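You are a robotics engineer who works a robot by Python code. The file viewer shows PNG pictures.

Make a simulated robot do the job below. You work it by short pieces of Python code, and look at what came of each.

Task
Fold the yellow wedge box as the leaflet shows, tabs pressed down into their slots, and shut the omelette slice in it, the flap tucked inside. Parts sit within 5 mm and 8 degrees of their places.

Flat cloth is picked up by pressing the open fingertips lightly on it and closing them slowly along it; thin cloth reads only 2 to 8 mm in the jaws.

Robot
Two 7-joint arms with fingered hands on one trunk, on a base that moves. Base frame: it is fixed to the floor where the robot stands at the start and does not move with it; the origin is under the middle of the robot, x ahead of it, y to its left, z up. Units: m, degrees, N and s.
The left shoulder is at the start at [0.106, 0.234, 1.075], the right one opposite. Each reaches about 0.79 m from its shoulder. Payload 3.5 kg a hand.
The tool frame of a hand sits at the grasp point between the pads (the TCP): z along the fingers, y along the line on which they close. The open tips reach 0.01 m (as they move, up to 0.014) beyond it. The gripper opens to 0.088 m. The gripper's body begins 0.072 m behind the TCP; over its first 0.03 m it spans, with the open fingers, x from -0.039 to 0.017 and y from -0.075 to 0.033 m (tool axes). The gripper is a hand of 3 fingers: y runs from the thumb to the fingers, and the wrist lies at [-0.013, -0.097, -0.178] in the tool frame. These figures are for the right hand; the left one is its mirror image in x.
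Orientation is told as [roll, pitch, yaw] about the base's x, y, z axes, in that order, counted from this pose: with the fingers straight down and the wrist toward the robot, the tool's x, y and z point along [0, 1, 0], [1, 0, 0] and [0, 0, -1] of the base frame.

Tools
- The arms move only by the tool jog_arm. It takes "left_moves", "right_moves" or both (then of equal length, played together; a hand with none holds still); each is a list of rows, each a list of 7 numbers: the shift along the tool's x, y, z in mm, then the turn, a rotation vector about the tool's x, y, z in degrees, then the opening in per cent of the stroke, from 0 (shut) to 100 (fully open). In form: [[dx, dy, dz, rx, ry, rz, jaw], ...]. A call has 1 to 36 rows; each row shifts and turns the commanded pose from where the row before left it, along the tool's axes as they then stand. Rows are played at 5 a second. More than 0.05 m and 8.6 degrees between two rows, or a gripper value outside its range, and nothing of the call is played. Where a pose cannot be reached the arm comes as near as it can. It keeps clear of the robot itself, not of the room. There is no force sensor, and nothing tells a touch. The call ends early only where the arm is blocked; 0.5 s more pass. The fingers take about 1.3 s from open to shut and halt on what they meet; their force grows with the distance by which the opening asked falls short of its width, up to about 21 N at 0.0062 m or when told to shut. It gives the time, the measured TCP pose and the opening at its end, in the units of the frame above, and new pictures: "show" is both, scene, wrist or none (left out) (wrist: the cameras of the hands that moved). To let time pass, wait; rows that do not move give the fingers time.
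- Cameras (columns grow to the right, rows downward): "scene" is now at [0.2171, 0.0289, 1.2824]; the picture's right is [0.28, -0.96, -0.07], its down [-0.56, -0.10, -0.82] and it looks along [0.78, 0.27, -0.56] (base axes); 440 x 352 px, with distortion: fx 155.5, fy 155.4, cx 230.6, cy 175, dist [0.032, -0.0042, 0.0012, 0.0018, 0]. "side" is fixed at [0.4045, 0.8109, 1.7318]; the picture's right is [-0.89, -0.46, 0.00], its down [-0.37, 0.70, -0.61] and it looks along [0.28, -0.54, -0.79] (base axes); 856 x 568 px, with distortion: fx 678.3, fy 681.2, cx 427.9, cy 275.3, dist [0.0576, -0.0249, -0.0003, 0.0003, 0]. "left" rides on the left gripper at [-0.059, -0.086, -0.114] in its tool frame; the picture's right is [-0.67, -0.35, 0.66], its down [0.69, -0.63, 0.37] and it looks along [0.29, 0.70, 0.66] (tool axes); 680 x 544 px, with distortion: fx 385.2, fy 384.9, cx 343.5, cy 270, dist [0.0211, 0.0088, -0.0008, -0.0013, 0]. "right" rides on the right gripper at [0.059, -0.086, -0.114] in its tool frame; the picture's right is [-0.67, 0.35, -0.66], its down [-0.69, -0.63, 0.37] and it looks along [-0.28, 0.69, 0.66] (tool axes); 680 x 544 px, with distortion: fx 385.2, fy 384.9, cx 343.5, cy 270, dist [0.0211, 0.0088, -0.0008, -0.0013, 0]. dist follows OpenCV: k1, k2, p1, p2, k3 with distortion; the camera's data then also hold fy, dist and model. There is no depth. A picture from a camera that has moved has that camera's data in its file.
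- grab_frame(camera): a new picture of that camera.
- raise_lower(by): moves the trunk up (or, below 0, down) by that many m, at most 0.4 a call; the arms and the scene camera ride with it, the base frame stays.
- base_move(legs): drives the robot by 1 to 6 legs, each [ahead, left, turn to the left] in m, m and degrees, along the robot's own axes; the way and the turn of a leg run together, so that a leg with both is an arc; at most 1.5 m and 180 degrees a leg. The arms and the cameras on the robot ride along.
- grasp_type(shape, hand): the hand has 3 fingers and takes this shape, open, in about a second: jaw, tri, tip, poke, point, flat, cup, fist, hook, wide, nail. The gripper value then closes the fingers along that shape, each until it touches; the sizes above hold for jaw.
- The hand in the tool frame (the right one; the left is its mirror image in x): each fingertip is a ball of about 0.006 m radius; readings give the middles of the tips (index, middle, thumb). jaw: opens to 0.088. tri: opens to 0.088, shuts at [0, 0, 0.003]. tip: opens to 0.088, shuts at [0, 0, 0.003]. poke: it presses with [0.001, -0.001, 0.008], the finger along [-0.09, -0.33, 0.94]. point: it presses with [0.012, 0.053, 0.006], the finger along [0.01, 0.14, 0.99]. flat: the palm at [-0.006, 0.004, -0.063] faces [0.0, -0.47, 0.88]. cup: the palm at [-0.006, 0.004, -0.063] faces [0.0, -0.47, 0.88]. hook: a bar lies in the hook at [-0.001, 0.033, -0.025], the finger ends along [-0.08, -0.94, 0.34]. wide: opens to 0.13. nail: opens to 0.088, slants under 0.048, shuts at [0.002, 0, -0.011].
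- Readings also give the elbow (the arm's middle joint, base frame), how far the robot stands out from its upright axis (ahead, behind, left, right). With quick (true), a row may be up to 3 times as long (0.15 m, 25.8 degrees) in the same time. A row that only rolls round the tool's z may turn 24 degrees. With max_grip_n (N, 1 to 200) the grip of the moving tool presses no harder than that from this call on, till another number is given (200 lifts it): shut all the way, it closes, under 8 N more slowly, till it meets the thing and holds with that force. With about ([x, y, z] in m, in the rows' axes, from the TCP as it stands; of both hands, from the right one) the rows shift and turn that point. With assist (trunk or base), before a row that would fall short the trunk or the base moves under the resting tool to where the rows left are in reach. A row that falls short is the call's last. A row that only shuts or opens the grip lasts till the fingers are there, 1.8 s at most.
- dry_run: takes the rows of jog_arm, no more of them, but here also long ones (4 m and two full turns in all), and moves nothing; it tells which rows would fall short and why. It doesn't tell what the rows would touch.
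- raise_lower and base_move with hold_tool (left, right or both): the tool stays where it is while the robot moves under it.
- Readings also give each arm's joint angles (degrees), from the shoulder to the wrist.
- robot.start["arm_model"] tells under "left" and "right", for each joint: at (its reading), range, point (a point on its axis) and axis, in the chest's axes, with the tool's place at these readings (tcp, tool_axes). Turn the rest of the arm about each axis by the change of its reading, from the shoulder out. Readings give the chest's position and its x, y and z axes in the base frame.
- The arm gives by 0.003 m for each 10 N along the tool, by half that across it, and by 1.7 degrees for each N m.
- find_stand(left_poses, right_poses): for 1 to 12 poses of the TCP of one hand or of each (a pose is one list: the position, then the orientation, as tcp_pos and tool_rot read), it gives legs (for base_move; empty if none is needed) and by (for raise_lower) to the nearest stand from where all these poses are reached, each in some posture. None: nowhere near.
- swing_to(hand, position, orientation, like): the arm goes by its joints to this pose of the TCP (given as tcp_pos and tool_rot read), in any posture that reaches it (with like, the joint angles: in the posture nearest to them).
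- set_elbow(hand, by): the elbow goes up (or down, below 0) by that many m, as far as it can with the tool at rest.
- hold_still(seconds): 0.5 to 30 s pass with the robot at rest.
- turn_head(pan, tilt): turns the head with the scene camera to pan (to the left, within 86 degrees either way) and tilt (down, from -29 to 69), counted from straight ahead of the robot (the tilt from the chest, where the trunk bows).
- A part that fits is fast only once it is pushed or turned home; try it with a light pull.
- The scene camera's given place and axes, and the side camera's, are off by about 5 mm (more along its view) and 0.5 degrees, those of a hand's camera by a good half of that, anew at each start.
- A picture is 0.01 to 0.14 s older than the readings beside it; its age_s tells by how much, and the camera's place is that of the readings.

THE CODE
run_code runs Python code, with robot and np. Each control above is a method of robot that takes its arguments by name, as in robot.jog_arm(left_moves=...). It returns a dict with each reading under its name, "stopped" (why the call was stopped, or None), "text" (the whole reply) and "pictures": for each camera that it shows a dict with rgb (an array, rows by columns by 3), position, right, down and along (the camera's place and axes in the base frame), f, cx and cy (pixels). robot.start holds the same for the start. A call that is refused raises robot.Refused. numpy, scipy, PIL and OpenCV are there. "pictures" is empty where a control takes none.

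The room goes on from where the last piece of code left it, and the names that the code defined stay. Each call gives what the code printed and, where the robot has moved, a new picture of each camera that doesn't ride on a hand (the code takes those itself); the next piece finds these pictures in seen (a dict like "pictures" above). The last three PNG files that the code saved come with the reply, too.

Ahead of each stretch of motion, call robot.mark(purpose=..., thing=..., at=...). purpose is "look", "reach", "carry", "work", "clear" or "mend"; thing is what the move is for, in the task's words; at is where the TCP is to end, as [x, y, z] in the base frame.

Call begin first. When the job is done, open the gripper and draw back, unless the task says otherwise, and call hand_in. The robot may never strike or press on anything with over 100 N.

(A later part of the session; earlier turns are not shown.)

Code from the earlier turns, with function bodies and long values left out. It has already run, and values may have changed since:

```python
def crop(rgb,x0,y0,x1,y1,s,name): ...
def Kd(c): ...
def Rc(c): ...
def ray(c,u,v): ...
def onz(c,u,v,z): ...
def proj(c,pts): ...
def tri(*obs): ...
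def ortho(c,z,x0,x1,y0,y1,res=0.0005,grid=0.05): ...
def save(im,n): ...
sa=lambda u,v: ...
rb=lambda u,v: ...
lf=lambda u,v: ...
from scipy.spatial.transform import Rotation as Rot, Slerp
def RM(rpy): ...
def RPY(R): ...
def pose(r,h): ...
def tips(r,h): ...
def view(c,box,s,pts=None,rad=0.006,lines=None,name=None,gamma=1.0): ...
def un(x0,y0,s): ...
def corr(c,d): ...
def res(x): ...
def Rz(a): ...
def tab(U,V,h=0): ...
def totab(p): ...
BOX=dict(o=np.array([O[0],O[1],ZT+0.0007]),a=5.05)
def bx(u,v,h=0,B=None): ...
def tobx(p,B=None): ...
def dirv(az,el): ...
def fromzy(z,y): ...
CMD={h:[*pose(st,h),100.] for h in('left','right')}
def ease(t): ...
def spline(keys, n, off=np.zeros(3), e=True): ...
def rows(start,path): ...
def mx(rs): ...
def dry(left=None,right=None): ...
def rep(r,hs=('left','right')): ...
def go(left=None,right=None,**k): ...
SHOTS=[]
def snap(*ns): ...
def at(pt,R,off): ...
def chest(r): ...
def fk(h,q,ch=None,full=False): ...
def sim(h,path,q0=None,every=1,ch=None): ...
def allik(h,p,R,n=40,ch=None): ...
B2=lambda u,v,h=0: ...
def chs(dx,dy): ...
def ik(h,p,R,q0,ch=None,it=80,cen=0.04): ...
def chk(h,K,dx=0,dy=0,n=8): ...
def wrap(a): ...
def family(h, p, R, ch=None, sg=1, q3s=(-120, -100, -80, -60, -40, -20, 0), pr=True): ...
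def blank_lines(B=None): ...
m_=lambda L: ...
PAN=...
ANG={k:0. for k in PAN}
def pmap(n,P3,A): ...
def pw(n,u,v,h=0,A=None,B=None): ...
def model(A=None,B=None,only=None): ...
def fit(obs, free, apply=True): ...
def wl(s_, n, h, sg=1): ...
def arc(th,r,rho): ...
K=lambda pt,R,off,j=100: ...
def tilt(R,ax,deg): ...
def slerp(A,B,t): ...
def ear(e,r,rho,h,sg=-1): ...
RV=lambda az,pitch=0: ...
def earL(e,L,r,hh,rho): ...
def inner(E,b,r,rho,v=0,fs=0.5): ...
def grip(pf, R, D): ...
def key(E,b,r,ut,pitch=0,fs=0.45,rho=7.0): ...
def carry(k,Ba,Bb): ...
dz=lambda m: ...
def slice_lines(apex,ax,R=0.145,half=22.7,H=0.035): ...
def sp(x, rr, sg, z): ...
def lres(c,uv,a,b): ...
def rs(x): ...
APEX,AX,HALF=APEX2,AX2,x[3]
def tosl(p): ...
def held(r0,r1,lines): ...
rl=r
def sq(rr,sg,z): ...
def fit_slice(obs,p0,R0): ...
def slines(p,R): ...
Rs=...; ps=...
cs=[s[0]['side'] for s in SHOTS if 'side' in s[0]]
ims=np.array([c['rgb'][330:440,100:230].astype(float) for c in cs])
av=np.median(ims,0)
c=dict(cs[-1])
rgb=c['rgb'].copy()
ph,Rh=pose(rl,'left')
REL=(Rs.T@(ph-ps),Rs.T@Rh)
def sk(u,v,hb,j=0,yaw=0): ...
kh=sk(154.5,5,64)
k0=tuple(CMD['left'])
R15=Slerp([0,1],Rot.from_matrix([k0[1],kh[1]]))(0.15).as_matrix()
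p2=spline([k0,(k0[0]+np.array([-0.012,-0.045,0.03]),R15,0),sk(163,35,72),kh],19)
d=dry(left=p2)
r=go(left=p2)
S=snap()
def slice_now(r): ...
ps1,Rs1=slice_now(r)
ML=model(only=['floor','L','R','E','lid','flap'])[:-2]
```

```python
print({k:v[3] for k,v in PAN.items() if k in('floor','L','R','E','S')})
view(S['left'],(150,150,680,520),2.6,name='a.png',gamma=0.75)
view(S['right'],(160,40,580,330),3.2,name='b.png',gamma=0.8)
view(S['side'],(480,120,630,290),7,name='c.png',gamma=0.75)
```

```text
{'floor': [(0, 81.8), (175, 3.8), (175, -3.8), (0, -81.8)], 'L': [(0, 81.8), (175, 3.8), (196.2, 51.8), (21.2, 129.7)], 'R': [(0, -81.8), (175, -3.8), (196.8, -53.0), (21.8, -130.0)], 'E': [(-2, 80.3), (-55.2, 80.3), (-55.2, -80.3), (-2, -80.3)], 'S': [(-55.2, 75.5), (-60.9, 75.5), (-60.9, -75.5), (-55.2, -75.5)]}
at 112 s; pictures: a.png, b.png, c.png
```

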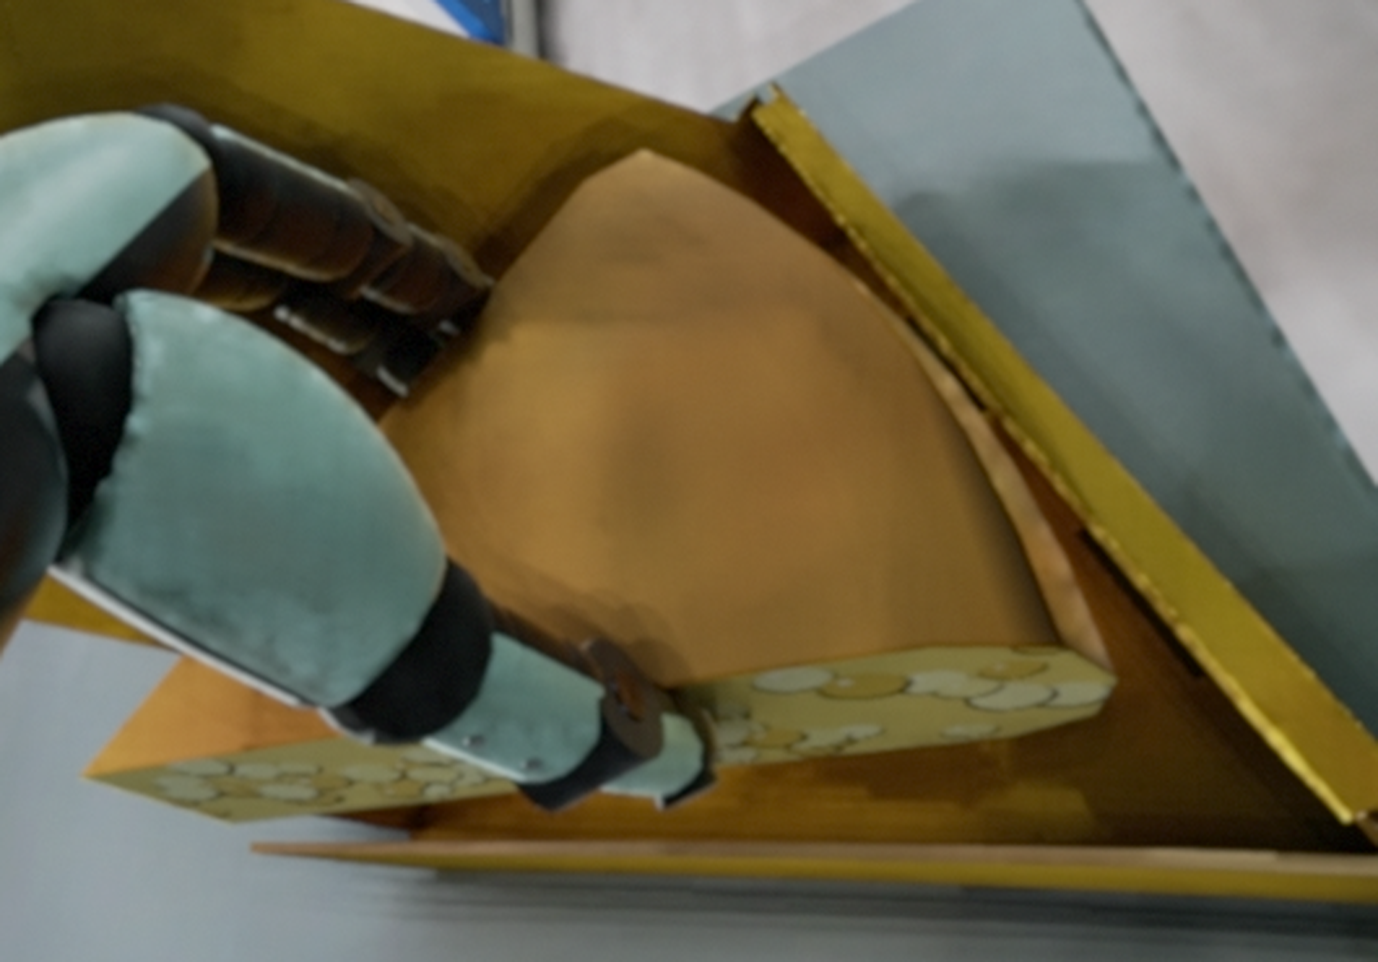

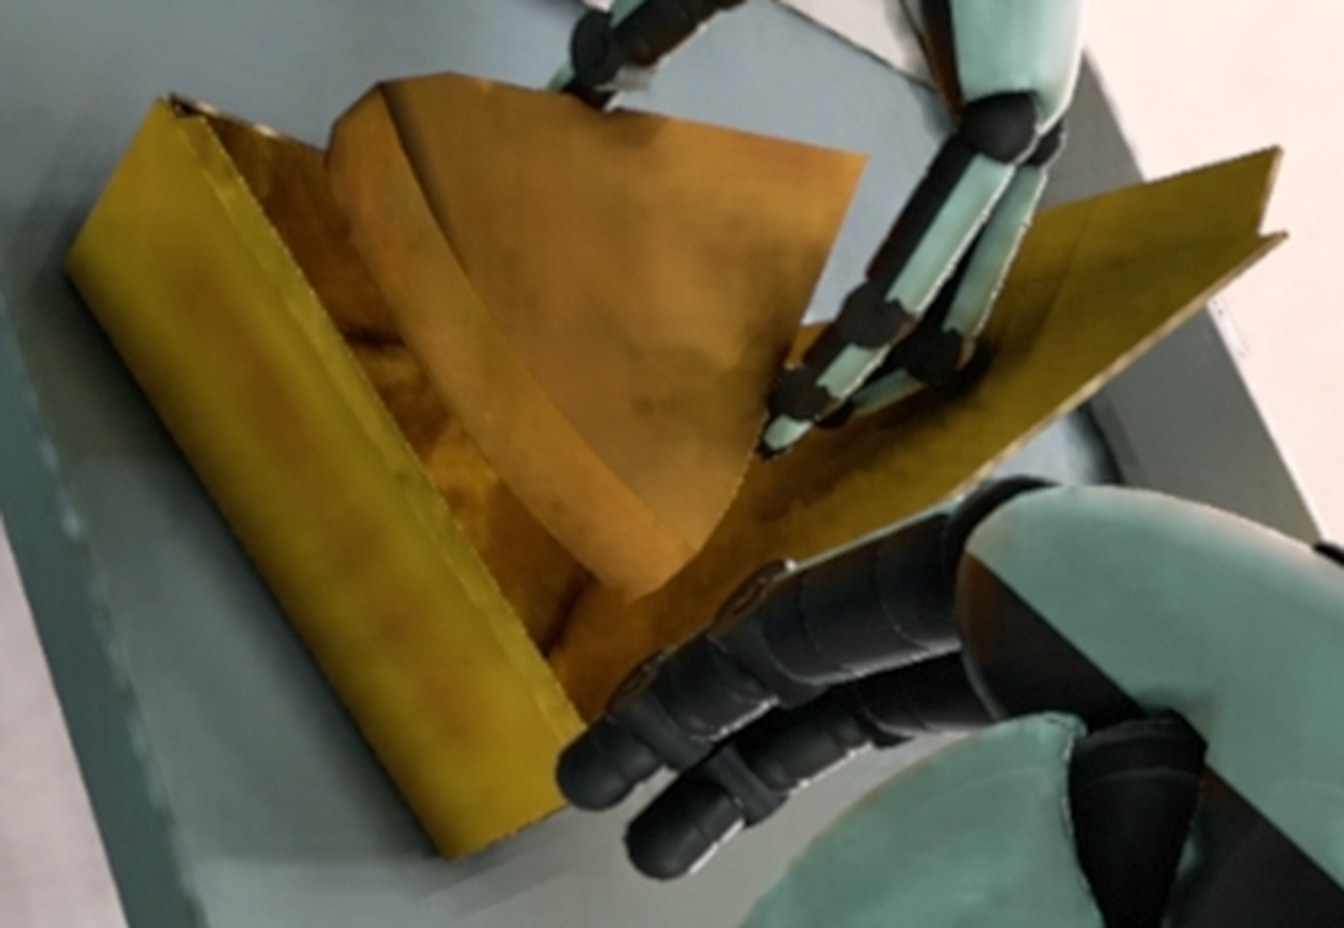

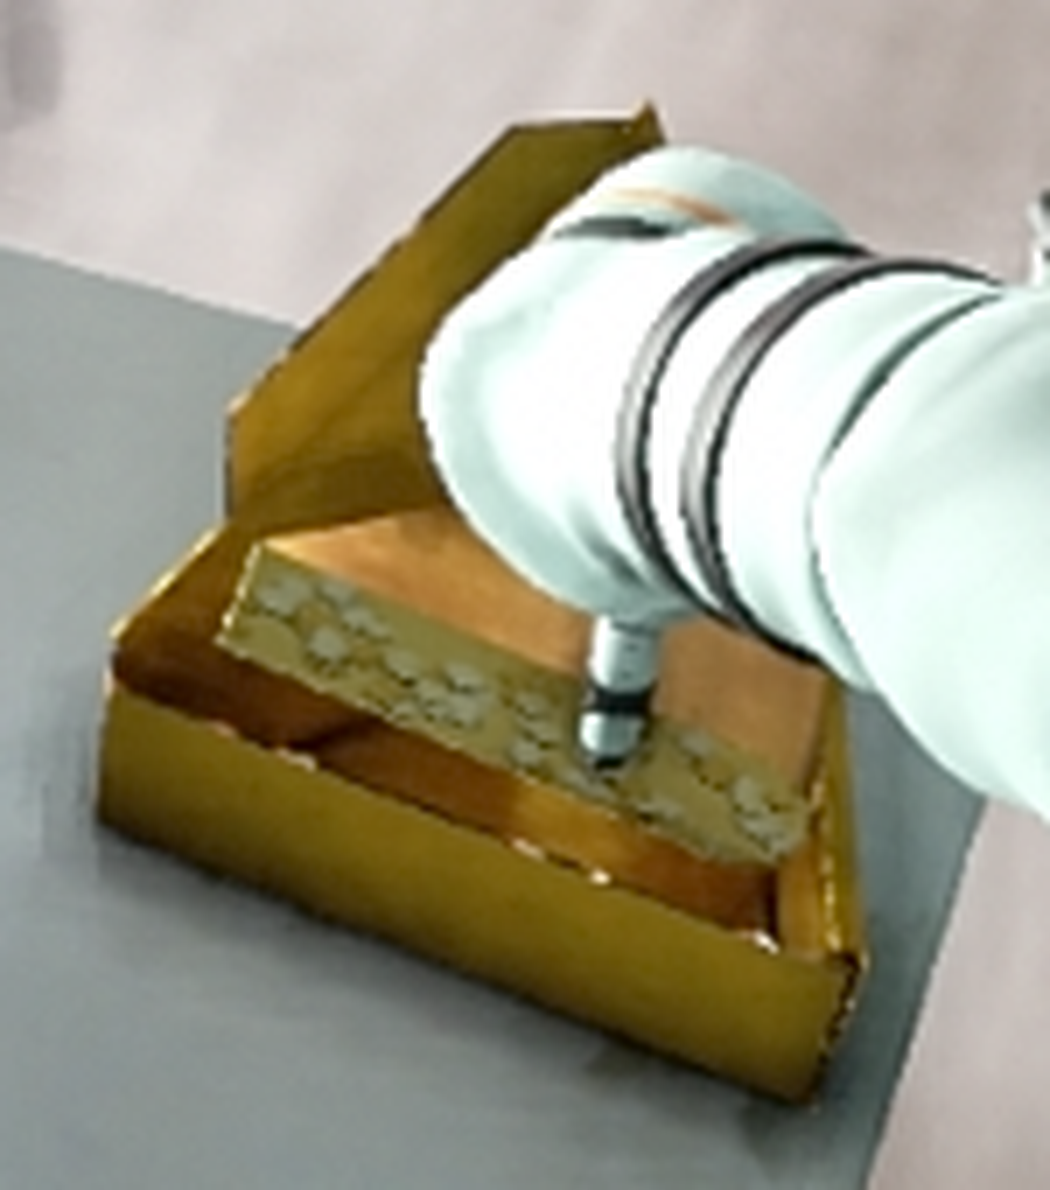

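```python
fa=un(150,150,2.6); fb=un(160,40,3.2); fc=un(480,120,7); cl,cr,cs_=S['left'],S['right'],S['side']
BOX_old=dict(BOX)
obs=[(cr,fb(68,266),'E',(-2,80.3)),(cr,fb(450,858),'E',(-2,-80.3)),(cr,fb(161,100),'E',(-55.2,80.3)),(cr,fb(174,97),'L',(21.2,129.7)),
(cl,fa(252,850),'L',(196.2,51.8)),(cl,fa(1360,862),'L',((196.2,51.8),(21.2,129.7))),(cl,fa(1360,900),'L',((0,81.8),(175,3.8))),(cl,fa(440,868),'L',((0,81.8),(175,3.8))),(cl,fa(774,86),'E',(-55.2,-80.3)),
(cs_,fc(100,815),'floor',(175,3.8)),(cs_,fc(812,1100),'floor',(0,81.8)),(cs_,fc(110,682),'L',(196.2,51.8)),(cs_,fc(115,632),'R',(196.8,-53)),
(cr,fb(1287,234),'lid',(138.1,-226.9)),(cs_,fc(648,100),'lid',(138.1,-226.9))]
A_,B_=fit(obs,['x','y','a','L','lid','E'],apply=False)
ps2,Rs2=fit_slice([(cl,fa(82,774),'at',1),(cl,fa(234,824),'ab',1),(cl,fa(587,180),'rs',.5),(cl,fa(644,149),'rc',1),(cl,fa(1062,646),'lc',1),(cl,fa(1114,676),'lm',1),(cl,fa(1100,706),'ln',1),
 (cr,fb(868,155),'at',1),(cr,fb(448,71),'ls',.5),(cr,fb(380,83),'lc',1),(cr,fb(700,550),'rc',.7),(cs_,fc(260,542),'at',1),(cs_,fc(217,640),'ab',1)],ps1,Rs1)
print('apex in box',tobx(ps2,B_).round(1),Rot.from_matrix(Rz(-B_['a'])@Rs2).as_euler('xyz',degrees=True).round(1))
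print('tips in slice',((tips(r,'left')-ps2)@Rs2*1000).round(1)); print('tips box',tobx(tips(r,'left'),B_).round(1))
ph,Rh=pose(r,'left')
def ontool(c,uv,xx):
    oo,rr=ray(c,*uv); n=Rh[:,0]; p=oo+rr*((ph+n*xx/1000-oo)@n)/(rr@n); return ((p-ph)@Rh*1000).round(1),tobx(p,B_).round(1)
for nm,uv,xx in[('mid PIP back',(975,345),9),('mid PIP axle',(925,357),4),('mid DIP',(845,420),9),('idx PIP back',(918,322),-5),('idx PIP axle',(872,318),-11),('idx DIP',(830,400),-5),('idx nail',(765,457),-5),('idx MCP',(1000,128),-8)]: print(nm,*ontool(cr,fb(*uv),xx))
for nm,uv,xx in[('th nail',(690,795),1),('th IP',(550,808),3)]: print(nm,*ontool(cl,fa(*uv),xx))
print('thumb nail',tobx(tri((cl,*fa(690,792)),(cs_,*fc(606,765)))[0],B_))
```

```text
res [ -0.3  -0.3   0.9  -0.5  -0.8  -0.2  -1.6  -1.1  -2.1  -1.6  -0.2  -0.1  -0.   -4.8  -2.4  -0.9   0.7  -1.2   0.7   0.    0.2  -0.3   3.6 -11.6   2.8   0.2
   1.8]
box [ 0.5015 -0.0196  0.801 ] table [ 43.3 138.6   0.5] a 22.6 {'L': 89.6, 'R': 90.7, 'eL': 114.0, 'eR': 114.0, 'lid': -2.5, 'flap': 0.0, 'E': 87.5, 'S': 85.0, 'I': 95.0}
res [-0.8 -0.1  0.8 -0.7 -0.4 -0.2 -0.5 -0.4 -0.1 -1.9  1.  -0.8 -3.5  2.4 -2.8 -0.5 -0.4 -0.2 -2.1 -1.1 -2.7 -1.6  0.8  0.4  1.   1.2] x [-6.4 -0.8 12.9  4.2 -8.9  1.4]
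apex in box [143.2  13.9 114.2] [-0.2 -9.7  4.1]
tips in slice [[-88.4 -43.4  -7.2]
 [-75.1 -37.5 -11.2]
 [-83.3  37.  -11. ]]
tips box [[ 60.6 -35.7  92.4]
 [ 73.9 -28.8  90.7]
 [ 60.4  45.   89.1]]
mid PIP back [  9.   54.7 -39.8] [ 78.8 -45.5 135.9]
mid PIP axle [  4.   50.3 -31.5] [ 72.9 -42.  127.9]
mid DIP [ 9.  50.8 -8.2] [ 76.  -43.4 104.2]
idx PIP back [ -5.   43.7 -36.8] [ 63.8 -35.8 133.6]
idx PIP axle [-11.   37.5 -31.7] [ 57.  -30.3 128.6]
idx DIP [ -5.   45.2 -13. ] [ 62.1 -38.6 109.9]
idx nail [-5.  46.4  6.4] [ 60.6 -40.9  90.7]
idx MCP [ -8.   25.3 -68.6] [ 62.  -15.8 164.5]
th nail [  1.  -47.4   3.6] [59.6 53.1 88.2]
th IP [  3.  -49.  -22.5] [ 63.5  56.3 113.9]
thumb nail [60.4524 51.9707 86.1367]
at 112 s; pictures: none, as the robot has not moved
```

```python
BOX.update(B_); ANG['lid']=A_['lid']; a_=BOX['a']
ph,Rh=pose(r,'left'); REL=(Rs2.T@(ph-ps2),Rs2.T@Rh)
HP=dict(mPIP=(14,55,-38),mDIP=(14,48,-12),mtip=(12,41.5,6),iDIP=(0,46,-13),itip=(-2,47,5),tnail=(4,-47.5,4),tIP=(6,-49.5,-22))
def gapL(q): return ((183.5-q[0])*np.tan(np.radians(24))-q[1])*np.cos(np.radians(24))-0.8
def gapR(q): return ((183.5-q[0])*np.tan(np.radians(24))+q[1])*np.cos(np.radians(24))-0.8
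prof=[(0,.8504),(0,.8139),(.1265,.8504),(.1395,.8445),(.1438,.8315),(.1401,.818),(.132,.8135)]
SPTS=np.array([[-rr*np.cos(np.radians(t)),rr*np.sin(np.radians(t)),z-.8504] for rr,z in prof for t in np.linspace(-HALF,HALF,9)])
def report(p,R,creep=0):
    o=[]
    for k,v in HP.items():
        q=tobx(p+R@np.array(v)/1000); o.append('%s %.1f@h%.0f'%(k,(gapL if k[0]=='t' else gapR)(q),q[2]))
    Rs_=R@REL[1].T; p_=p-Rs_@REL[0]
    W=p_+SPTS@Rs_.T; Q=Rot.from_rotvec(-creep*Rs_[:,1],degrees=True).as_matrix(); g=p+R@np.array([0,0,.004]); W=g+(W-g)@Q.T
    q=tobx(W); lo=q[q[:,2].argmin()]
    print(' | '.join(o)); print('   slice: umin %.1f low %s gapL %.1f gapR %.1f apex %s'%(q[:,0].min(),lo.round(1),min(map(gapL,q)),min(map(gapR,q)),q[0].round(1)),Rot.from_matrix(Rz(-a_)@Q@Rs_).as_euler('xyz',degrees=True).round(1))
def hk(u,v,h,roll,pitch,yaw,j=0): # roll: top leans left; pitch: top leans toward the apex
    return (bx(u,v,h),Rz(a_)@Rot.from_euler('xyz',[-roll,pitch,yaw],degrees=True).as_matrix()@RM([0,0,-90]),j)
print('now',tobx(ph).round(1),Rot.from_matrix(Rz(-a_)@Rh@RM([0,0,-90]).T).as_euler('xyz',degrees=True).round(1))
report(ph,Rh)
for k in[(68,3,68,9,5,2),(68,3,68,9,5,4),(68,2,68,9,5,0),(68,3,68,11,3,2),(68,2,68,7,5,2),(68,1,42,9,5,2),(68,1,36,6,5,2)]:
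    print(k); report(*hk(*k)[:2],creep=3)
```

```text
now [62.5  6.  94.3] [-2.9  4.8  4.2]
mPIP -1.8@h134 | mDIP 4.3@h108 | mtip 10.7@h89 | iDIP 10.9@h110 | itip 10.3@h92 | tnail -0.4@h88 | tIP -5.3@h113
   slice: umin 4.6 low [19.6  4.8 55.6] gapL 0.2 gapR 19.4 apex [143.2  13.9 114.2] [-0.2 -9.7  4.1]
(68, 3, 68, 9, 5, 2)
mPIP -2.7@h113 | mDIP 0.8@h86 | mtip 5.5@h68 | iDIP 8.0@h88 | itip 5.8@h71 | tnail 0.5@h56 | tIP -6.8@h81
   slice: umin 11.5 low [34.6 49.4 23.9] gapL 3.8 gapR 11.8 apex [147.5  11.   91.4] [ -6.4 -12.4   3.8]
(68, 3, 68, 9, 5, 4)
mPIP -2.7@h113 | mDIP 0.8@h86 | mtip 5.4@h68 | iDIP 7.5@h88 | itip 5.2@h71 | tnail 1.2@h56 | tIP -6.1@h81
   slice: umin 11.2 low [33.  48.3 23.9] gapL 1.1 gapR 10.1 apex [147.1  13.7  91.4] [ -6.4 -12.4   5.8]
(68, 2, 68, 9, 5, 0)
mPIP -3.5@h113 | mDIP 0.1@h86 | mtip 4.8@h68 | iDIP 7.6@h88 | itip 5.6@h71 | tnail 0.8@h56 | tIP -6.4@h81
   slice: umin 11.4 low [36.2 49.6 23.9] gapL 7.2 gapR 12.6 apex [147.7   7.2  91.4] [ -6.4 -12.4   1.8]
(68, 3, 68, 11, 3, 2)
mPIP -0.6@h115 | mDIP 1.7@h88 | mtip 5.6@h69 | iDIP 8.9@h90 | itip 5.9@h72 | tnail 0.8@h55 | tIP -6.9@h80
   slice: umin 12.5 low [36.1 47.8 21.2] gapL 3.3 gapR 10.2 apex [146.6  12.   94. ] [ -8.6 -14.3   4.5]
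(68, 2, 68, 7, 5, 2)
mPIP -5.0@h111 | mDIP -0.6@h84 | mtip 4.7@h66 | iDIP 6.5@h86 | itip 4.9@h69 | tnail 1.0@h58 | tIP -5.4@h83
   slice: umin 11.5 low [30.9 37.7 25.6] gapL 4.6 gapR 12.1 apex [147.5   8.9  91.6] [ -4.4 -12.4   3.2]
(68, 1, 42, 9, 5, 2)
mPIP -4.5@h87 | mDIP -1.0@h60 | mtip 3.7@h42 | iDIP 6.2@h62 | itip 4.0@h45 | tnail 2.3@h30 | tIP -4.9@h55
   slice: umin 11.5 low [34.6 47.4 -2.1] gapL 5.6 gapR 9.9 apex [147.5   9.   65.4] [ -6.4 -12.4   3.8]
(68, 1, 36, 6, 5, 2)
mPIP -6.6@h78 | mDIP -1.8@h52 | mtip 3.8@h33 | iDIP 5.4@h54 | itip 4.0@h36 | tnail 1.8@h27 | tIP -4.3@h52
   slice: umin 11.4 low [30.9 37.5 -5.8] gapL 5.4 gapR 11.8 apex [147.5   7.4  59.7] [ -3.4 -12.5   2.9]
at 112 s; pictures: none, as the robot has not moved
```

```python
bias=ph-CMD['left'][0]; bias[2]=0; bias*=0.7
def cmd(k): return (k[0]-bias,k[1],k[2])
ks=[hk(64,4.5,92,5.5,4.7,2.3),hk(64.5,3,86,8.5,4.4,1),hk(64.5,2.5,78,10.3,4.1,0.5),hk(64.5,2.5,73,11,4,0.5)]
for k in ks: report(*k[:2],creep=1)
r=go(left=[cmd(k) for k in ks])
S=snap()
ps1,Rs1=slice_now(r); ML=model(only=['floor','L','R','E','lid','flap'])[:-2]
view(S['left'],(150,150,680,520),2.6,lines=slines(ps1,Rs1)+ML,name='a.png',gamma=0.75)
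view(S['right'],(160,40,580,330),3.2,lines=ML,name='b.png',gamma=0.8)
view(S['side'],(480,120,630,290),7,name='c.png',gamma=0.75)
```

```text
mPIP -2.0@h134 | mDIP 2.9@h107 | mtip 8.6@h89 | iDIP 10.0@h109 | itip 8.8@h92 | tnail 0.2@h83 | tIP -5.6@h109
   slice: umin 6.8 low [25.7 41.2 51.6] gapL 3.7 gapR 17.1 apex [144.3  10.9 113.3] [ -2.9 -10.8   3. ]
mPIP -1.4@h131 | mDIP 2.3@h104 | mtip 7.1@h85 | iDIP 9.6@h106 | itip 7.6@h88 | tnail 1.5@h75 | tIP -5.5@h100
   slice: umin 7.5 low [31.2 50.5 43.1] gapL 6.7 gapR 14.8 apex [144.8   9.1 107.5] [ -5.9 -11.    2.5]
mPIP -0.4@h124 | mDIP 2.4@h97 | mtip 6.6@h79 | iDIP 9.9@h99 | itip 7.4@h82 | tnail 2.2@h65 | tIP -5.4@h90
   slice: umin 7.6 low [31.7 48.9 33.4] gapL 7.0 gapR 13.7 apex [144.7   8.7  99.8] [ -7.7 -11.3   2.5]
mPIP 0.1@h120 | mDIP 2.6@h93 | mtip 6.6@h74 | iDIP 10.2@h94 | itip 7.4@h77 | tnail 2.3@h60 | tIP -5.6@h85
   slice: umin 7.6 low [31.8 48.3 27.8] gapL 6.7 gapR 13.2 apex [144.7   9.1  94.9] [ -8.5 -11.3   2.7]
t 112.8 stopped None
left tcp [0.5599 0.0072 0.8764] rot [-4.2, -10.8, -65.8] err mm [ 0.9 -0.3  2.4] deg [0.1 0.2 0.3] open 0.0708
   tips tool [[-5.5, 40.1, 4.4], [9.5, 34.6, 4.5], [-0.4, -39.5, 2.9]] box [[59.5, -38.0, 79.0], [74.3, -32.4, 76.8], [62.5, 40.5, 65.2]]
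   q [128.1, 29.0, -120.8, 87.3, -11.9, 8.0, 134.1] elbow [0.398, 0.3374, 1.1924]
right tcp [ 0.4475 -0.1337  0.9116] rot [-0.1, 0.1, 39.9] err mm [ 0.2 -0.1 -0.9] deg [0. 0. 0.] open 0.0514
   tips tool [[5.0, 32.0, 2.8], [-9.1, 31.1, 2.4], [-0.4, -33.4, 1.9]] box [[-64.6, -70.3, 107.7], [-61.3, -84.1, 108.2], [-125.5, -94.9, 108.8]]
   q [33.7, 46.1, 13.8, 133.2, 119.1, -133.0, 53.7] elbow [0.2326, -0.3183, 0.874]
at 113 s; pictures: scene, side, a.png, b.png, c.png
```

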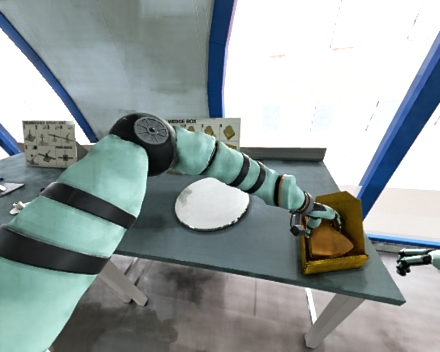

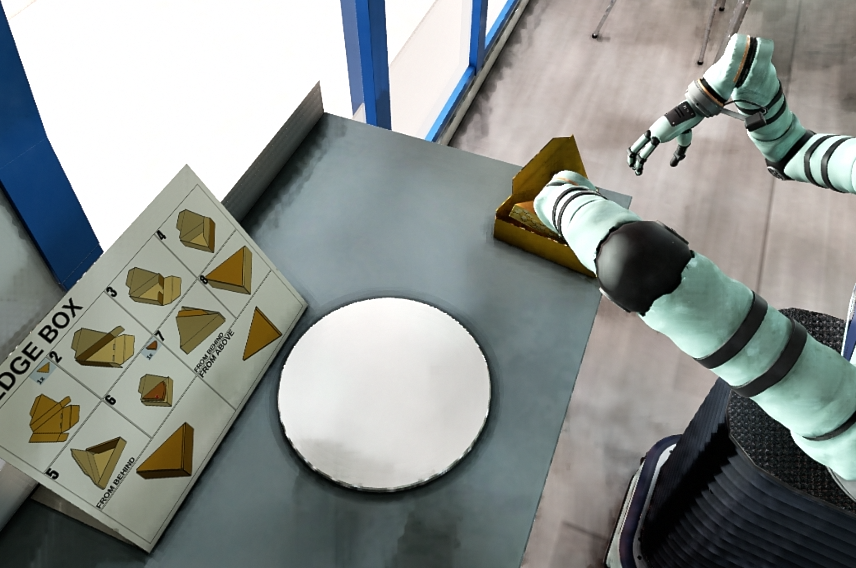

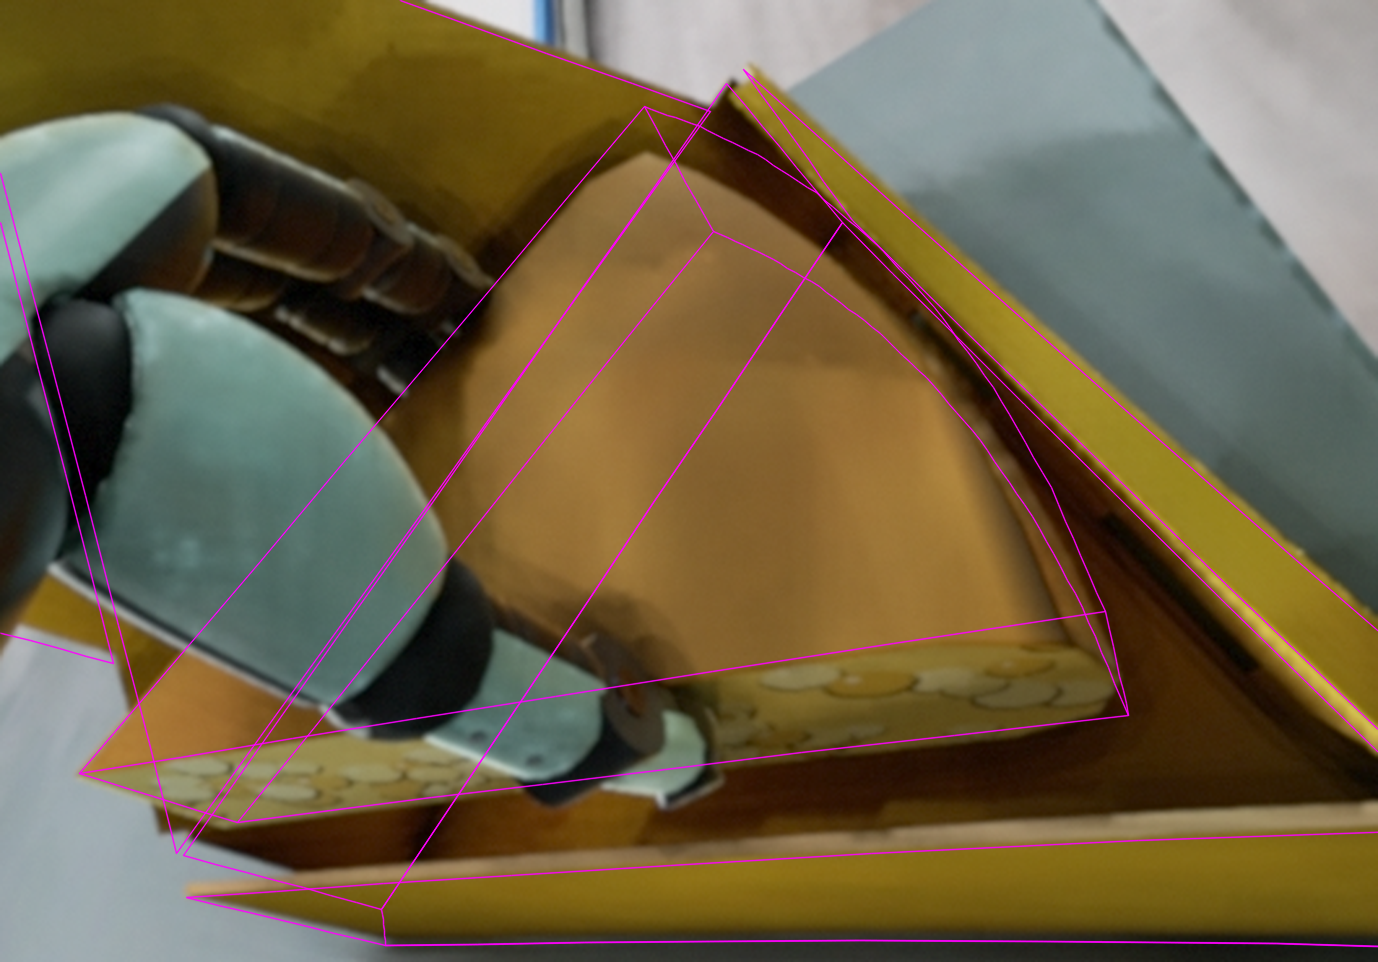

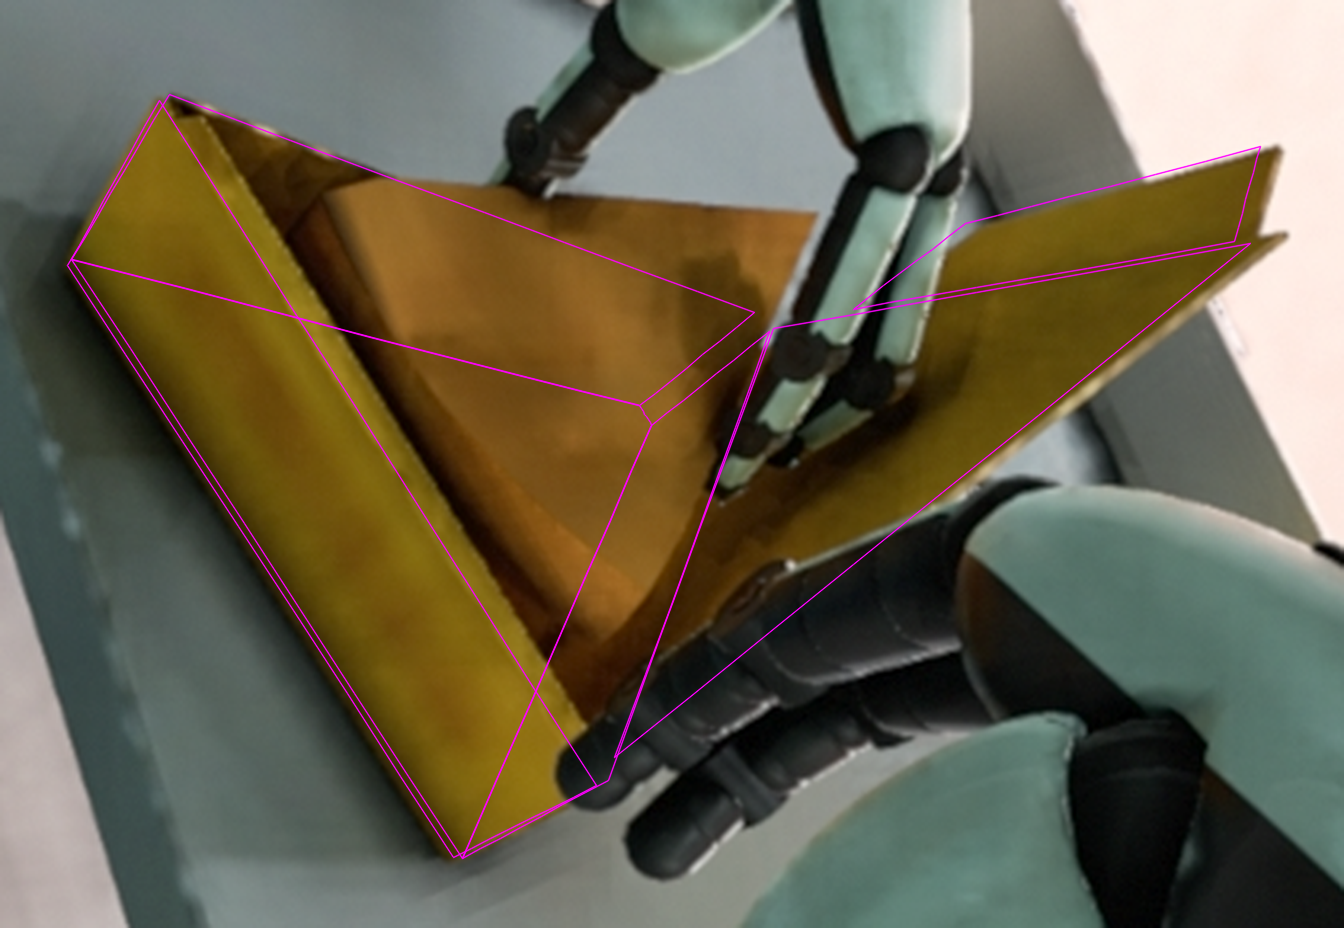

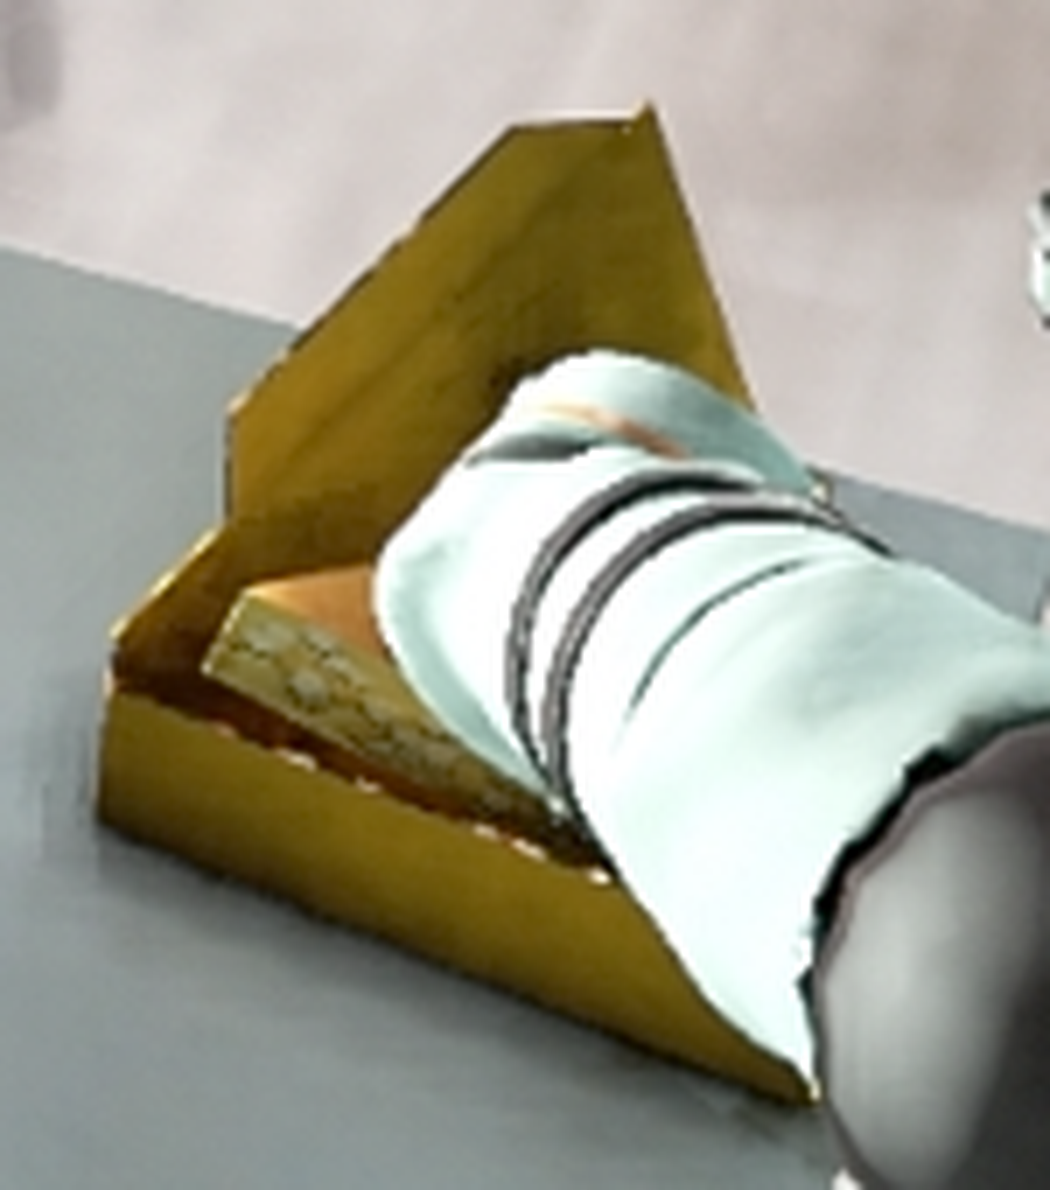

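```python
ph,Rh=pose(r,'left'); print(tobx(ph))
bias=np.array([0.0009,-0.0003,0.001])
ks=[hk(64.5,2.3,66,11,4,0.5),hk(64.5,2.0,57,10.5,4,0.5),hk(64.5,1.5,49,9,4,0.3),hk(64.5,1.2,43,7.5,4,0),hk(65,1,39.5,6.5,3.5,0),hk(65.5,1,37,6,3,0)]
for k in ks[2:]: report(*k[:2],creep=1.5)
r=go(left=[cmd(k) for k in ks])
S=snap()
view(S['left'],(150,150,680,544),2.6,lines=ML,name='a.png',gamma=0.75)
view(S['right'],(160,40,580,330),3.2,lines=ML,name='b.png',gamma=0.8)
view(S['side'],(480,120,630,290),7,name='c.png',gamma=0.75)
```

```text
[64.208   2.3098 75.4   ]
mPIP -2.2@h94 | mDIP 1.1@h67 | mtip 5.8@h49 | iDIP 8.7@h69 | itip 6.5@h52 | tnail 2.7@h37 | tIP -4.3@h63
   slice: umin 7.8 low [32.3 49.   5.2] gapL 8.8 gapR 13.5 apex [144.5   6.9  71.7] [ -6.4 -11.9   2. ]
mPIP -3.5@h87 | mDIP 0.5@h60 | mtip 5.5@h42 | iDIP 8.0@h62 | itip 6.3@h44 | tnail 2.6@h33 | tIP -3.8@h58
   slice: umin 7.8 low [32.7 50.1  0.4] gapL 9.7 gapR 14.2 apex [144.5   5.4  65.9] [ -4.9 -11.9   1.2]
mPIP -4.5@h83 | mDIP -0.1@h56 | mtip 5.2@h38 | iDIP 7.5@h58 | itip 5.9@h40 | tnail 2.4@h30 | tIP -3.6@h55
   slice: umin 8.5 low [29.4 38.4 -2.6] gapL 9.5 gapR 13.9 apex [144.8   4.7  63.1] [ -3.9 -12.5   1. ]
mPIP -4.8@h80 | mDIP -0.4@h53 | mtip 5.0@h35 | iDIP 7.2@h55 | itip 5.7@h37 | tnail 2.1@h28 | tIP -3.6@h53
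   slice: umin 9.2 low [30.3 38.8 -5.1] gapL 9.2 gapR 13.7 apex [145.1   4.5  61.4] [ -3.4 -13.    0.8]
t 114.4 stopped None
left tcp [0.5616 0.0075 0.8387] rot [-3.1, -6.0, -66.9] err mm [0.9 0.7 1.7] deg [-0.   0.1  0.2] open 0.0709
   tips tool [[-5.0, 41.4, 3.6], [9.5, 34.6, 4.5], [0.4, -39.3, 4.0]] box [[61.1, -39.6, 38.7], [75.4, -32.9, 36.3], [65.7, 40.6, 29.6]]
   q [126.7, 23.5, -124.2, 82.3, -12.0, 10.6, 133.5] elbow [0.4037, 0.3136, 1.1776]
right tcp [ 0.4474 -0.1339  0.9116] rot [-0.1, 0.1, 39.9] err mm [ 0.1 -0.3 -0.9] deg [0. 0. 0.] open 0.0514
   tips tool [[5.0, 32.0, 2.8], [-9.1, 31.1, 2.4], [-0.4, -33.4, 1.9]] box [[-64.8, -70.5, 107.7], [-61.5, -84.2, 108.2], [-125.6, -95.1, 108.8]]
   q [33.7, 46.1, 13.7, 133.2, 119.0, -133.0, 53.7] elbow [0.2326, -0.3183, 0.874]
at 114 s; pictures: scene, side, a.png, b.png, c.png
```

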